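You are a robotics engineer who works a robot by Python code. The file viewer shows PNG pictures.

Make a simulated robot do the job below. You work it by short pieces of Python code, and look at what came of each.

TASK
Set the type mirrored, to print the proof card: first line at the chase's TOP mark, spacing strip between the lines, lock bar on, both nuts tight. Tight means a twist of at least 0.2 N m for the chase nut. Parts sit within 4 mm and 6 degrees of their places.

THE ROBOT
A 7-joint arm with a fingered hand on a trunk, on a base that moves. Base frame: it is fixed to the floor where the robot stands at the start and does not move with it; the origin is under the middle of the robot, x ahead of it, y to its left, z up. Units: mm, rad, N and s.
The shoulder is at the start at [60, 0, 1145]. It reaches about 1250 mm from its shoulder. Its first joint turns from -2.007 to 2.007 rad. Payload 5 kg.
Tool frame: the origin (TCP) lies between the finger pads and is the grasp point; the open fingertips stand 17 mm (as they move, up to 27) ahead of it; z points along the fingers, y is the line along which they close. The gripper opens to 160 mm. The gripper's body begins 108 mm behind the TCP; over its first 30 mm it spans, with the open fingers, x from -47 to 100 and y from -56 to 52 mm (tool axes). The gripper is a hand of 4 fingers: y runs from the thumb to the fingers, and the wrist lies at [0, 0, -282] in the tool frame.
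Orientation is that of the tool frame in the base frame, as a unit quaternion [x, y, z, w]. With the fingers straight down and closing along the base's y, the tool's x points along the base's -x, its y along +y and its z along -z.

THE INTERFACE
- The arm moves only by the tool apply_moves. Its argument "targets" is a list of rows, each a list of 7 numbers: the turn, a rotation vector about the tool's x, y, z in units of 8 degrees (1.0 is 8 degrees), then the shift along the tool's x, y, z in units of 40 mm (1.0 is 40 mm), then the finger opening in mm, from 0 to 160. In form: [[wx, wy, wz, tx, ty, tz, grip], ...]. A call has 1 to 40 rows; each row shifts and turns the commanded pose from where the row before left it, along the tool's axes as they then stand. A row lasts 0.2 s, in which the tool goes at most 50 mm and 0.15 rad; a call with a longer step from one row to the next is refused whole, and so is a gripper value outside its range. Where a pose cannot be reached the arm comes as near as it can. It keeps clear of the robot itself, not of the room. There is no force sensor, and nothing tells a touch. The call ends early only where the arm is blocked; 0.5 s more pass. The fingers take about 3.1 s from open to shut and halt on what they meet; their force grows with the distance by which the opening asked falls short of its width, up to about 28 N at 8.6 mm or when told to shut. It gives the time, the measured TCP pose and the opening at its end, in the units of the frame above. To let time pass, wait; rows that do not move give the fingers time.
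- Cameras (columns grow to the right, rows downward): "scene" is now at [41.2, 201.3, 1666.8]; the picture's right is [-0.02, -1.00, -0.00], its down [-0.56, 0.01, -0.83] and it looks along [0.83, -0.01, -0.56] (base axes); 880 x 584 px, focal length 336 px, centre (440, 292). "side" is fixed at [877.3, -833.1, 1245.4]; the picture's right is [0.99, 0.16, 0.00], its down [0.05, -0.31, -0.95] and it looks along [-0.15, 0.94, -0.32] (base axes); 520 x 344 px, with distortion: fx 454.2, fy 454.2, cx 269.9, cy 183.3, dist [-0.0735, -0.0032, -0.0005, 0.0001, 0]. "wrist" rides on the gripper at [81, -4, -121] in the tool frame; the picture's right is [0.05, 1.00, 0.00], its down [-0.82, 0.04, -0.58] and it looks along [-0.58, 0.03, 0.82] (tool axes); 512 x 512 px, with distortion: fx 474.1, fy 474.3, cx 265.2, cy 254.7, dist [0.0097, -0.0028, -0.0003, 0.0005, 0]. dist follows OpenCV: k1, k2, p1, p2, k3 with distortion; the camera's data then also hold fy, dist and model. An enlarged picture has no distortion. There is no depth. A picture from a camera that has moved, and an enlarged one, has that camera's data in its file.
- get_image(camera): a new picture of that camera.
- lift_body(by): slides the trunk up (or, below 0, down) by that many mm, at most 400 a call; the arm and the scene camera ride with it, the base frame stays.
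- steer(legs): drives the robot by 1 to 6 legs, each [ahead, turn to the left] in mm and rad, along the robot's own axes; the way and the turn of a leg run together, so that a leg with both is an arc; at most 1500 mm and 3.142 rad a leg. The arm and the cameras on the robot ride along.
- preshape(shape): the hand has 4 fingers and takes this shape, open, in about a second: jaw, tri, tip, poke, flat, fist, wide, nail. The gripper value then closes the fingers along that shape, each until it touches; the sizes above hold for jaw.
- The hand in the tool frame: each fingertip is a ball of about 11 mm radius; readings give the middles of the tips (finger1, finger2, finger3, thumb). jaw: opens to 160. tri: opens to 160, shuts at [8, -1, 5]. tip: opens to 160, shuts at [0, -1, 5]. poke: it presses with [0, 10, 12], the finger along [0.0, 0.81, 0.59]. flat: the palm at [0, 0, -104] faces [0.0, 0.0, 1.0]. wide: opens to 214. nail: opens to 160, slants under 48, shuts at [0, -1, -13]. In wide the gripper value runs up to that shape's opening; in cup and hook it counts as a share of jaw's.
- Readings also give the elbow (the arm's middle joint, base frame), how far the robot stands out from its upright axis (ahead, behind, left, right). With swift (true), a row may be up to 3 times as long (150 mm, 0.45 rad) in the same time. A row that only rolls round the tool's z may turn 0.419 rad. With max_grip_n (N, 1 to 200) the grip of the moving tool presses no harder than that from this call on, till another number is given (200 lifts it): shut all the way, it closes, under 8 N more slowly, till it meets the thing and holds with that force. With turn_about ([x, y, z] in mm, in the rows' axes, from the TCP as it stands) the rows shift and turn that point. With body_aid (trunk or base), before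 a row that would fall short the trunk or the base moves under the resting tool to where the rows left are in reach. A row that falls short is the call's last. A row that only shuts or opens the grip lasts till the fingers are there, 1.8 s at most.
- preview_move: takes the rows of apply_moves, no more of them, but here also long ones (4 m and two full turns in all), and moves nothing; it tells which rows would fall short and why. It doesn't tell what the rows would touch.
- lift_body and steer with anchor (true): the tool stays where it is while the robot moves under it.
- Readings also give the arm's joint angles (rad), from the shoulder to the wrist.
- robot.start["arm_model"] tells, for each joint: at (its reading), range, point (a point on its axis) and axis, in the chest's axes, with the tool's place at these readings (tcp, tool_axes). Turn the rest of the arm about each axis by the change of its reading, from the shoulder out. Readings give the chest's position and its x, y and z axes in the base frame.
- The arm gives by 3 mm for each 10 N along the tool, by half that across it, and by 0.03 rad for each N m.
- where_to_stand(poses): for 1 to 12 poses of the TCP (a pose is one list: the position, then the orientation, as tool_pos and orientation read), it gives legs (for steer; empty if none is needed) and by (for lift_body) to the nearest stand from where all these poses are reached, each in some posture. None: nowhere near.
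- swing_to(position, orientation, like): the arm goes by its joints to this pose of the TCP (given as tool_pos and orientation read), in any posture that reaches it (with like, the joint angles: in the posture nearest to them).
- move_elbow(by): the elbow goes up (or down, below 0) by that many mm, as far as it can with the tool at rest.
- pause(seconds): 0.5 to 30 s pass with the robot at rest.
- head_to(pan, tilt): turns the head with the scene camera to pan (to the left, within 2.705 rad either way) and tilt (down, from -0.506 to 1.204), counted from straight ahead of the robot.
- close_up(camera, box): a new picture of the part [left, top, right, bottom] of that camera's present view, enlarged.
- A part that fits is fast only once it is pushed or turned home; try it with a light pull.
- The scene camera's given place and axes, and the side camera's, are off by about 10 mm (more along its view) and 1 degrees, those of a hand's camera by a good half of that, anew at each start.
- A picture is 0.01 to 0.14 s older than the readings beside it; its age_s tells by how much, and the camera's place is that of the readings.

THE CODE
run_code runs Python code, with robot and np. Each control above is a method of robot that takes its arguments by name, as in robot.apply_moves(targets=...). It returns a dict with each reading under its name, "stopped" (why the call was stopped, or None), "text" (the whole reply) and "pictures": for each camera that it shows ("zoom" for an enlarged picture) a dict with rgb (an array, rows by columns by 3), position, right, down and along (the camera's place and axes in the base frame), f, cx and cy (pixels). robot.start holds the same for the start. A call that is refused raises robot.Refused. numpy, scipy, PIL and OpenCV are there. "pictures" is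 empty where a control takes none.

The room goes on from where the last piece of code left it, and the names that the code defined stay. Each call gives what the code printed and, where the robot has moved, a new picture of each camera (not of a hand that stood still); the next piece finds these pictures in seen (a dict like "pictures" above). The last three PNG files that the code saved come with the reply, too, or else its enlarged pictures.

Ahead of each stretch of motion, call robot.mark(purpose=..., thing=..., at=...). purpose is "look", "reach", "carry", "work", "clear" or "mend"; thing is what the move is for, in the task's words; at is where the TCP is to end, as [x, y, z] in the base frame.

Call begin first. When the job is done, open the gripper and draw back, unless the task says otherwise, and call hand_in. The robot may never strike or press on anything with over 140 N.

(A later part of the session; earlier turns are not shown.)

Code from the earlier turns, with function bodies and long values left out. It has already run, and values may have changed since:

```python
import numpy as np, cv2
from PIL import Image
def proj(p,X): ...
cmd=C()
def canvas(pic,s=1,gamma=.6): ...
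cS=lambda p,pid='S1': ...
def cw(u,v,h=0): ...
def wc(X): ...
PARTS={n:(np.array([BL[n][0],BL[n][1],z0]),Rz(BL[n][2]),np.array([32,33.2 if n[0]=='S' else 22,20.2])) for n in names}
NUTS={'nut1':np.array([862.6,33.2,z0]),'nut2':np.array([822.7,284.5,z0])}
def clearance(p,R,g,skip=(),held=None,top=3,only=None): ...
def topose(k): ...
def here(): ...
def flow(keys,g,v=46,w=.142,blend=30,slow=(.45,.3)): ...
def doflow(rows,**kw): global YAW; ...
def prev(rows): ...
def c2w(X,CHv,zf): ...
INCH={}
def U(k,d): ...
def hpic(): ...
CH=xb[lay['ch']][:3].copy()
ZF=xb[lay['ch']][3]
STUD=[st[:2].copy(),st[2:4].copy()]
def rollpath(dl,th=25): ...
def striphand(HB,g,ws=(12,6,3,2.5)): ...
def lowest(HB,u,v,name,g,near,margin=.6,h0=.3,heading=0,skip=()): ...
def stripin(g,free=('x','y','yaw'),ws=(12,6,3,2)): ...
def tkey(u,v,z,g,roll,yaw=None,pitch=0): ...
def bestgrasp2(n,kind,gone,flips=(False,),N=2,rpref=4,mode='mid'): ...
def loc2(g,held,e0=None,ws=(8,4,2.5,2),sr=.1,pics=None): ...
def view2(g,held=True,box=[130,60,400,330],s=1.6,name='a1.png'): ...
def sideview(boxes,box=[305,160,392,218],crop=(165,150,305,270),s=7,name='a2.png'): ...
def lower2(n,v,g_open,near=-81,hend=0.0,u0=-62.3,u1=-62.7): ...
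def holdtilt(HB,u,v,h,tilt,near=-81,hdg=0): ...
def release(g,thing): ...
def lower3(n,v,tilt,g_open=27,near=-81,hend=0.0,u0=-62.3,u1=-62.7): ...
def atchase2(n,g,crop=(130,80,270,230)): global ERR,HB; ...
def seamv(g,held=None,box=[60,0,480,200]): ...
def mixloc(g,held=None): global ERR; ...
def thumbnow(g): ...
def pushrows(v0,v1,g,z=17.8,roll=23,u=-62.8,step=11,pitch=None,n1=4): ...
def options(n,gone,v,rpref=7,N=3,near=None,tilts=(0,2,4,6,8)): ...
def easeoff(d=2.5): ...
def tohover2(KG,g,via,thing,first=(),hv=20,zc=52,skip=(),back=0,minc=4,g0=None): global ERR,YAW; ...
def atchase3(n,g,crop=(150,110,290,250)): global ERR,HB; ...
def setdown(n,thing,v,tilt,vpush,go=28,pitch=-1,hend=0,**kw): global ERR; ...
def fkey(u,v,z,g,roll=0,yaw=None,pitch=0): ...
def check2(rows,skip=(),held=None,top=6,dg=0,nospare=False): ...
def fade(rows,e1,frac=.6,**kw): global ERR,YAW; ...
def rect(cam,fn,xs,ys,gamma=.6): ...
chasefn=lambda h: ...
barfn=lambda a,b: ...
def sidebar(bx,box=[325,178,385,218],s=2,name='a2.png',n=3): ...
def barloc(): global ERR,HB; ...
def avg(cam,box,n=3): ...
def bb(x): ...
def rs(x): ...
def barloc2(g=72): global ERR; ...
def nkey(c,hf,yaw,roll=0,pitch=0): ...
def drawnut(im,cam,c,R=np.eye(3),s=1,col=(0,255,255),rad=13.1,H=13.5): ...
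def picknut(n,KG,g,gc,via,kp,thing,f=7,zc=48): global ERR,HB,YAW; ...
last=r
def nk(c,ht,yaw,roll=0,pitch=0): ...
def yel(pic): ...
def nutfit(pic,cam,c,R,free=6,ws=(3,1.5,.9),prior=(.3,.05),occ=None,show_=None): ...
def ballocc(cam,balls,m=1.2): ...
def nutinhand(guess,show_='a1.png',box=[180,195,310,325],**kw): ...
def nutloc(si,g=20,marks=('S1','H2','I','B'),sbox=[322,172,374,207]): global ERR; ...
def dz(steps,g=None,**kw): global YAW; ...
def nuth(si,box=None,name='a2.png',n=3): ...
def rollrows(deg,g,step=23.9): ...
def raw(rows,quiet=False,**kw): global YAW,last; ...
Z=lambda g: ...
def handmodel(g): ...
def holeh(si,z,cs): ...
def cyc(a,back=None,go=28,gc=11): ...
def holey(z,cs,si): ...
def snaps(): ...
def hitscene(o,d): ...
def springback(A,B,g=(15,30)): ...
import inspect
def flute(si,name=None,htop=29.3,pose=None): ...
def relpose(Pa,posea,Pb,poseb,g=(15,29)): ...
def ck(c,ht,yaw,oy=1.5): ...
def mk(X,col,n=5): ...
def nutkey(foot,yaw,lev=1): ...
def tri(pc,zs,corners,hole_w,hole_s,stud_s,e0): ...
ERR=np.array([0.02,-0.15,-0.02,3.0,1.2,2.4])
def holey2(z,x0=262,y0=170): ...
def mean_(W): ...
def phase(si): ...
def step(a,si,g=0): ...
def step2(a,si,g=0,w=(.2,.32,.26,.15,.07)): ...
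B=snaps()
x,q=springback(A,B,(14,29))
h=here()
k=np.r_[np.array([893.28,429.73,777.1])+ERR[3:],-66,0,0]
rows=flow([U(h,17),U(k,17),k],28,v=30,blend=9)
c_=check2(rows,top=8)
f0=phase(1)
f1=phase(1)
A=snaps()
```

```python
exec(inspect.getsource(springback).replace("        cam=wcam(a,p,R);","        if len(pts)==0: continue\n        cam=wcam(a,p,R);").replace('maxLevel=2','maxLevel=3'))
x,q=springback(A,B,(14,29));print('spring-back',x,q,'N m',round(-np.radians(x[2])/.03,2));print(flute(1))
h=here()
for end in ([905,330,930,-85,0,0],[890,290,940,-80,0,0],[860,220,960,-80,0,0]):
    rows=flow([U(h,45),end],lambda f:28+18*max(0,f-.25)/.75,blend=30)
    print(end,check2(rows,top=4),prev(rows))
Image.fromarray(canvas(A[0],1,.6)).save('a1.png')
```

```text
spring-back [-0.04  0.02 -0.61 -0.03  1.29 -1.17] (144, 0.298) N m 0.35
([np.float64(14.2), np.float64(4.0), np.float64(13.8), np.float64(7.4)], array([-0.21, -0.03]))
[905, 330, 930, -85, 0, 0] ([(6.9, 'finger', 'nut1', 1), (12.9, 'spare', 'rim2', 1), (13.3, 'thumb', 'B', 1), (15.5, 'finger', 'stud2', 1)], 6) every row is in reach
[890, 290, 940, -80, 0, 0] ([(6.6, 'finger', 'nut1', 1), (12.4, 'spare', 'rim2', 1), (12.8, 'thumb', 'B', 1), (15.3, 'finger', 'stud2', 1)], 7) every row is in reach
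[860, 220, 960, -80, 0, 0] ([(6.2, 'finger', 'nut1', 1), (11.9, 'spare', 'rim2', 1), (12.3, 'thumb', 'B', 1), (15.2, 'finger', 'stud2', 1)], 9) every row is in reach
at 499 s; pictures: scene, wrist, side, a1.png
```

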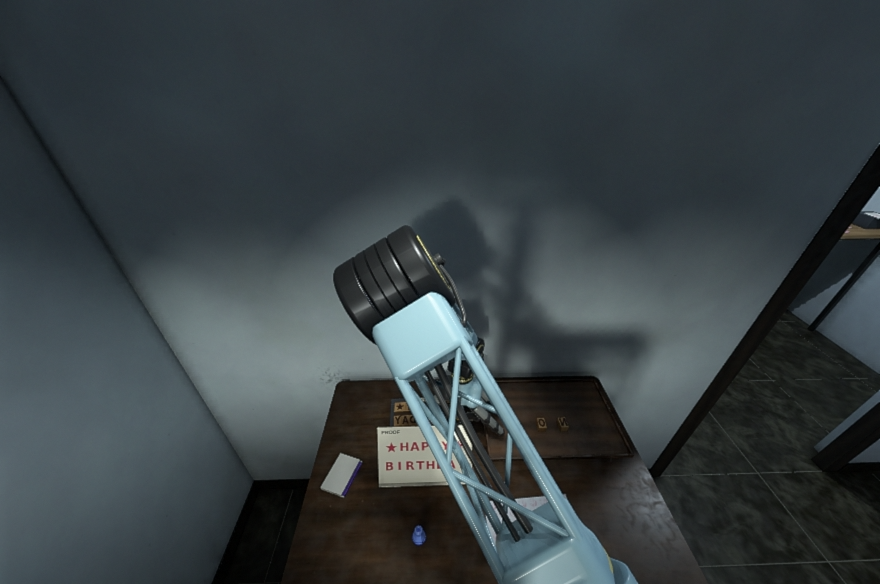

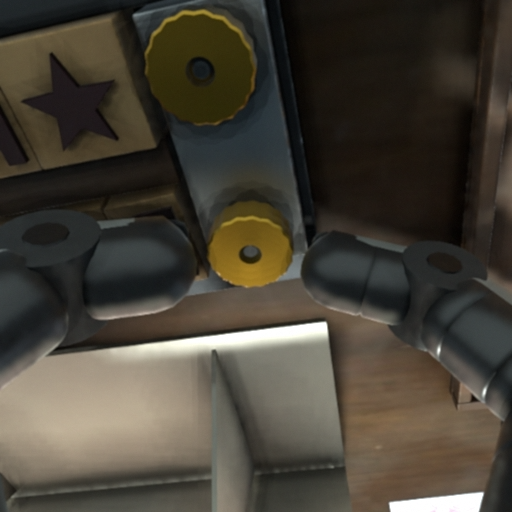

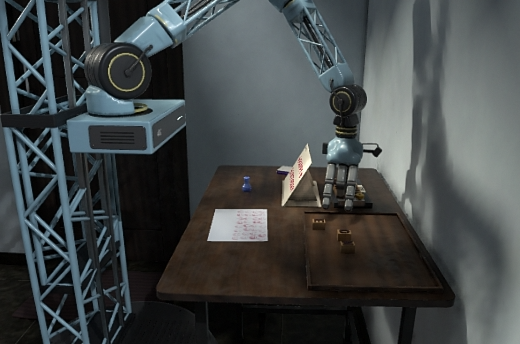

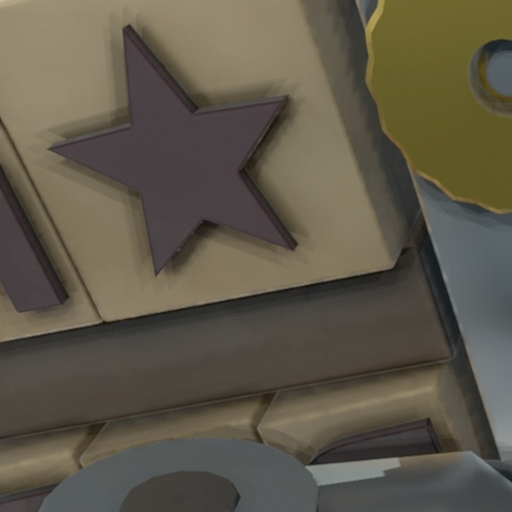

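```python
end=[875,265,935,-80,0,0]
rows=flow([U(h,45),end],lambda f:28+32*max(0,f-.3)/.7,blend=30);print(check2(rows,top=3))
robot.mark(purpose='clear',thing='chase nut',at=[float(x) for x in end[:3]])
doflow(rows,max_grip_n=200)
zA=avg('scene',[380,386,478,451],5);Image.fromarray(canvas(zA,1.4,.6)).save('a1.png')
zB=avg('side',[310,165,388,217],5);Image.fromarray(canvas(zB,2.2,.6)).save('a2.png')
zC=avg('scene',[290,360,660,584],3);Image.fromarray(canvas(zC,1.4,.6)).save('a3.png')
```

```text
([(5.9, 'finger', 'nut1', 1), (11.5, 'spare', 'rim2', 1), (11.9, 'thumb', 'B', 1)], 8)
t 501.4 pos [873.9, 264.1, 937.0] dp [1.9 0.3 4.4] dr [ 0.26 -0.24 -0.15] grip 55.5 q [-0.571, 0.59, -0.785, 2.087, 0.648, 0.717, 0.871] stopped None
at 501 s; pictures: scene, wrist, side, a1.png, a2.png, a3.png
```

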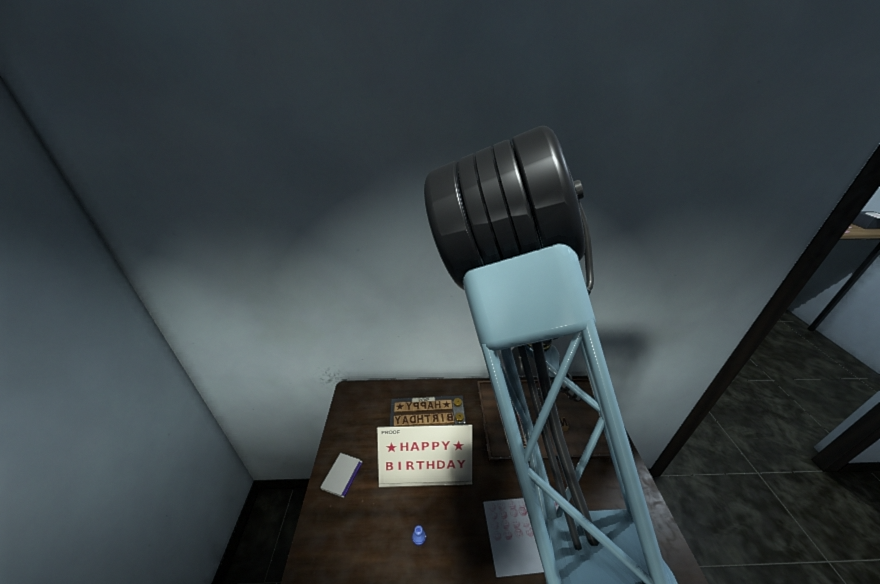

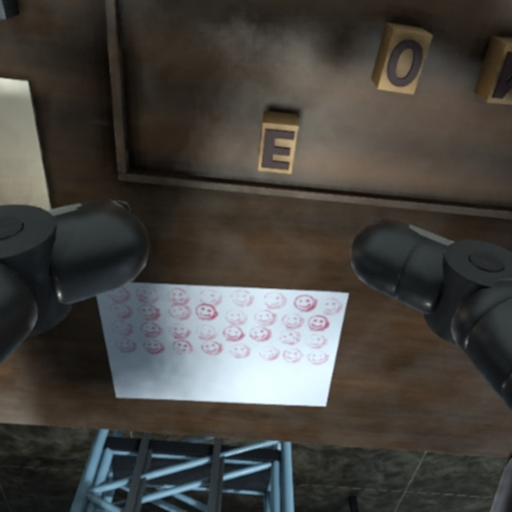

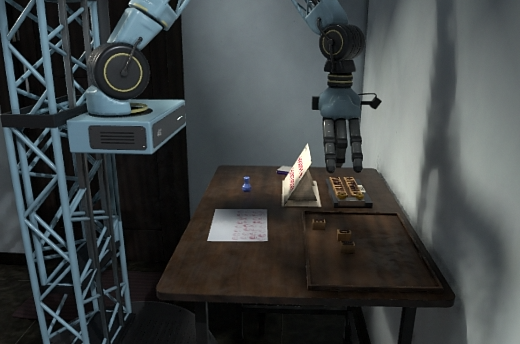

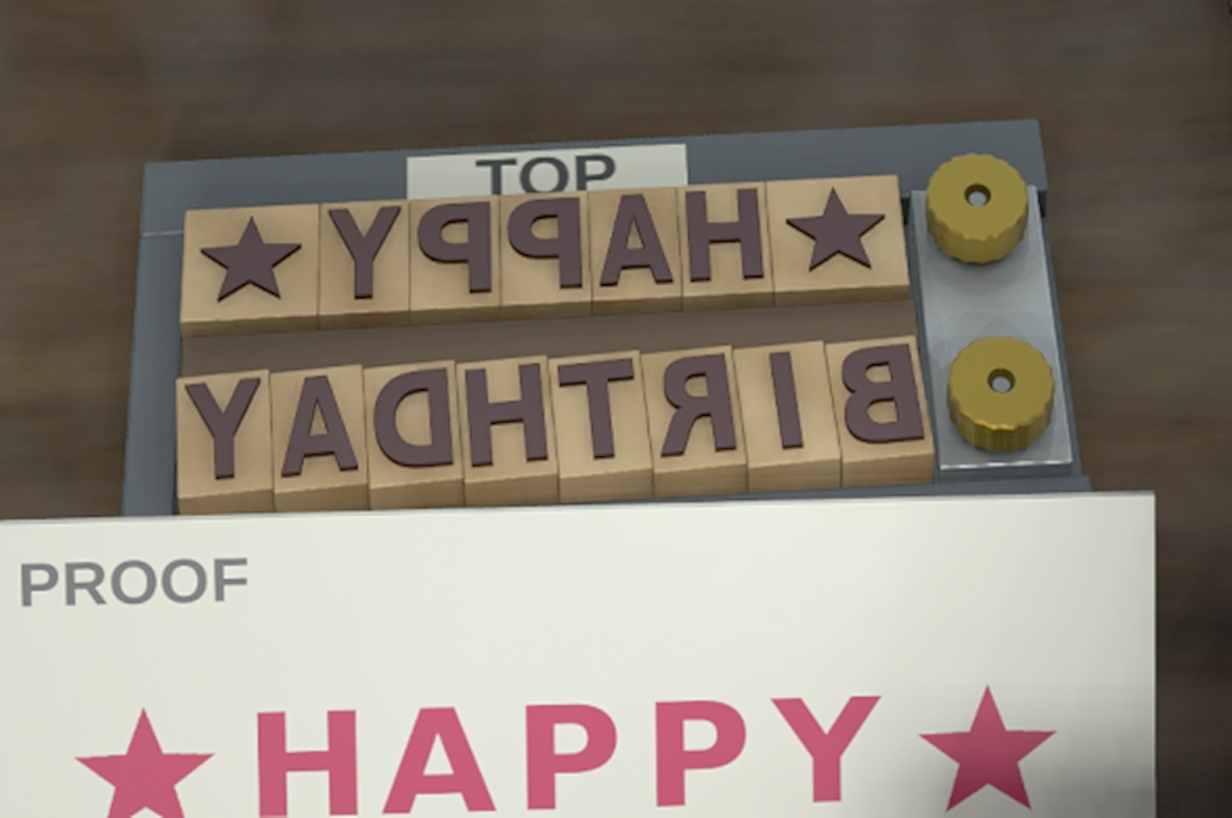

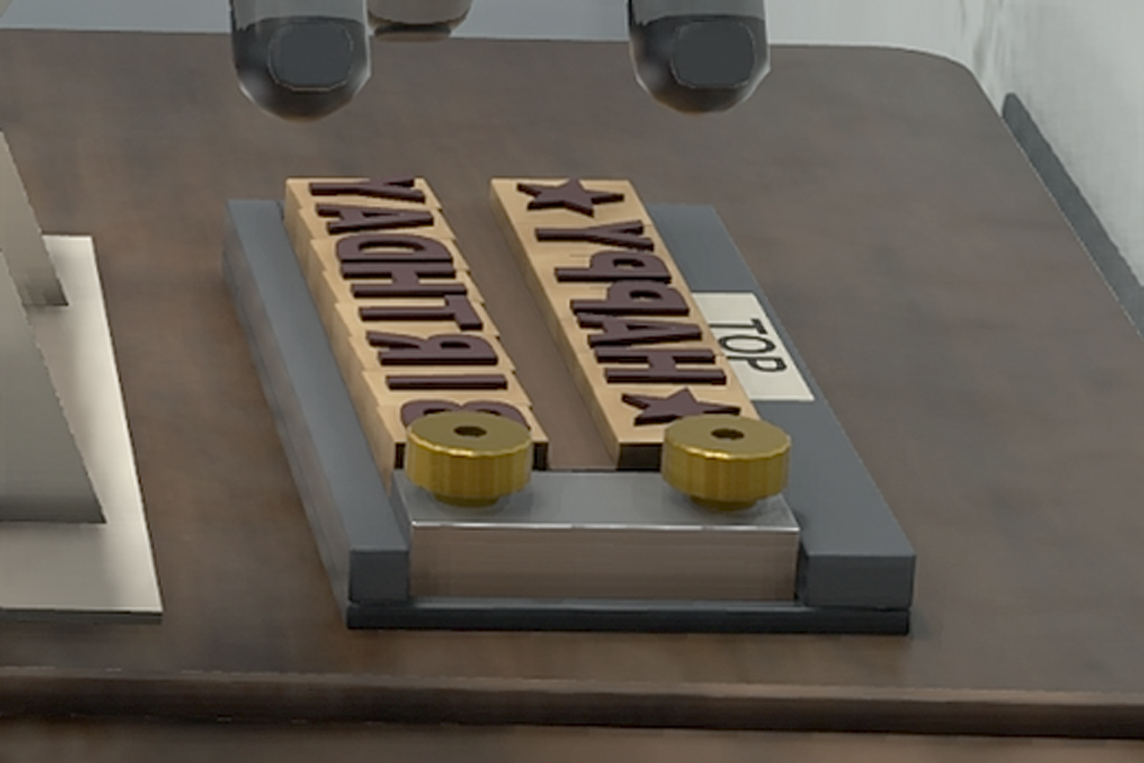

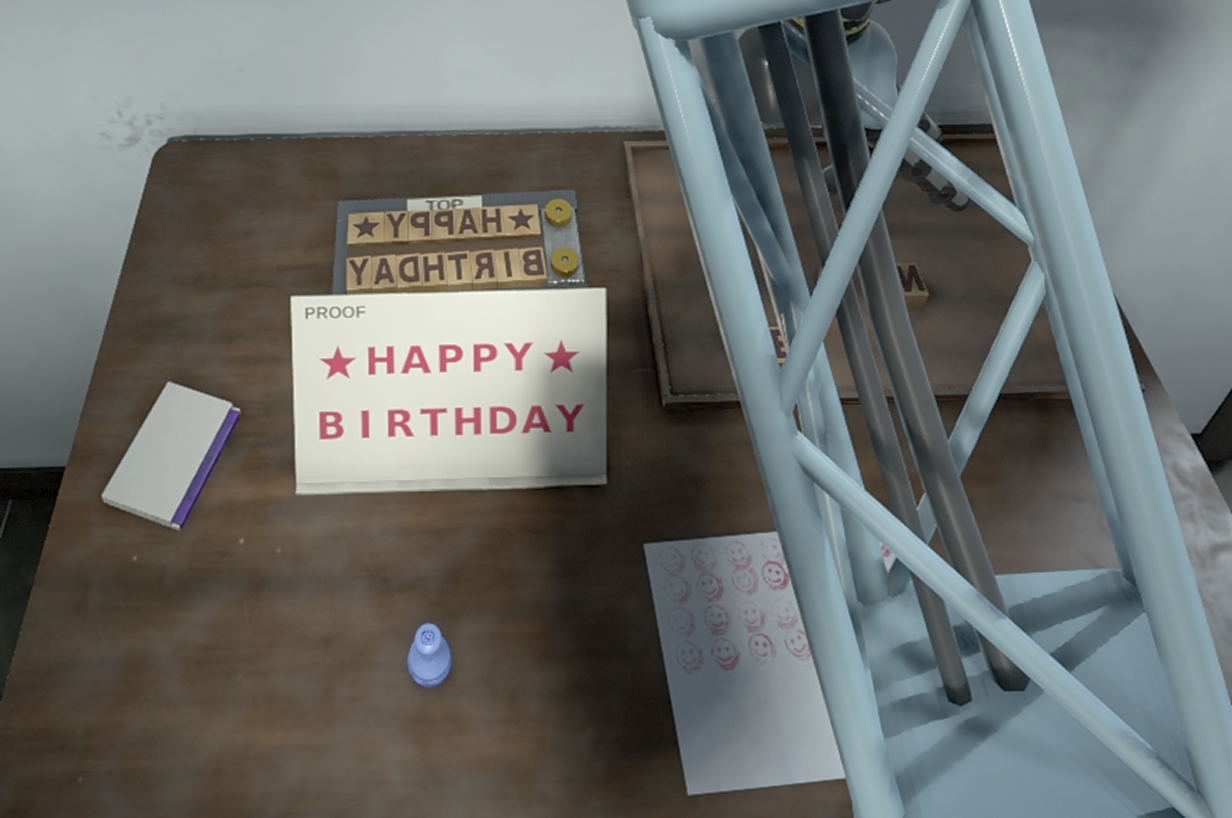

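```python
cam=cS(zA);s=5.5
uu,vv=np.meshgrid(np.arange(25,-100,-1/s),np.arange(15,-222,-1/s),indexing='ij')
X=c2w(np.c_[uu.ravel(),vv.ravel(),np.full(uu.size,20.2)],CH,ZF);uv=(proj(cam,X)-.5).astype(np.float32).reshape(*uu.shape,2)
im=cv2.remap(zA['rgb'],uv[...,0],uv[...,1],cv2.INTER_CUBIC);G=im.astype(float);Y=cv2.GaussianBlur(G[...,0]+G[...,1],(0,0),1.2)
out=np.uint8(255*(im/255.)**.6);Image.fromarray(out).save('a1.png')
for n in INCH:
    b=PARTS[n];print(n,wc(b[0])[:2].round(1),round((np.degrees(np.arctan2(b[1][1,0],b[1][0,0]))-CH[2]+45)%90-45,1),end=' | ')
```

```text
S2 [-16.1 -16.8] 0.0 | Y2 [-16.1 -44.4] 0.0 | P2 [-16.1 -66.4] 0.0 | P1 [-16.1 -88.5] 0.0 | A1 [ -16.1 -110.7] 0.0 | H2 [ -16.1 -132.8] 0.0 | S1 [ -16.1 -160.6] 0.0 | strip [-39.1 -89.8] -0.0 | B [ -63.  -167.2] 3.7 | I [ -63.  -145.1] 3.7 | R [ -63.  -122.9] 3.7 | T [ -63.  -100.7] 3.7 | H1 [-63.  -78.6] 3.7 | D [-63.  -56.4] 3.7 | A2 [-63.  -34.3] 3.7 | Y1 [-63.  -12.1] 3.7 | bar [ -39.7 -194.9] 0.0 |
at 501 s; pictures: a1.png
```

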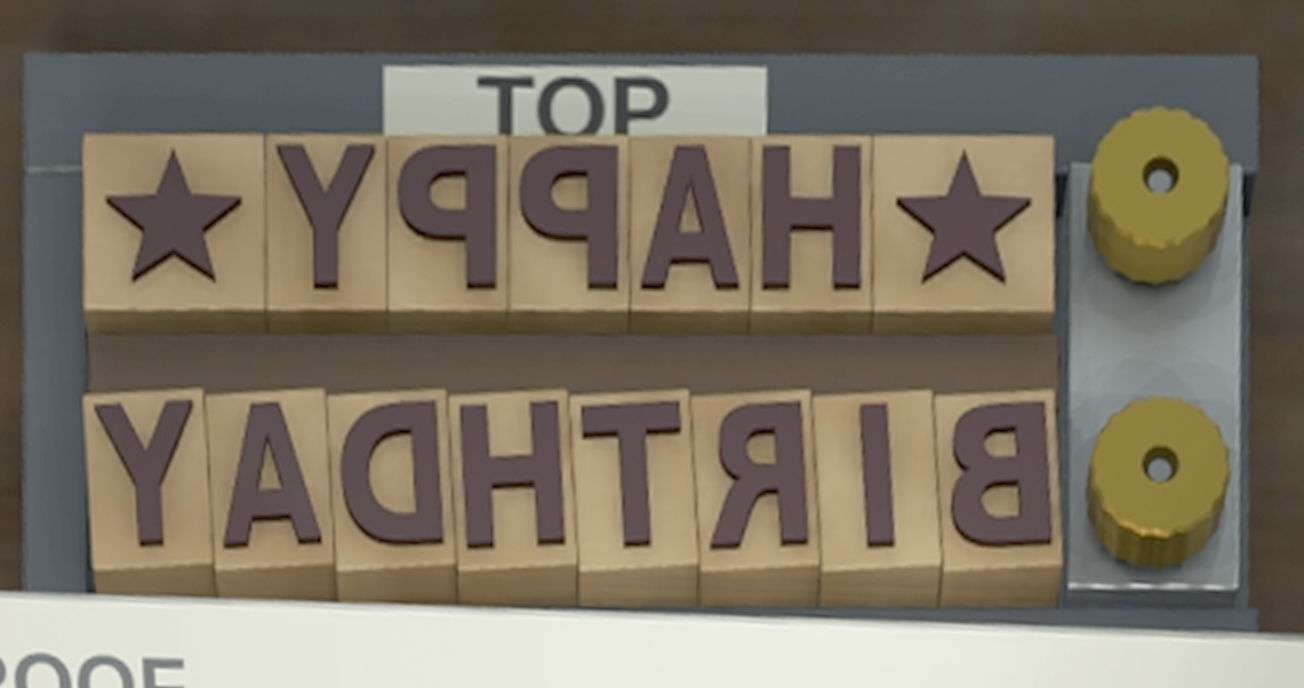

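Request:
hand_in()

```text
Handed in.
```

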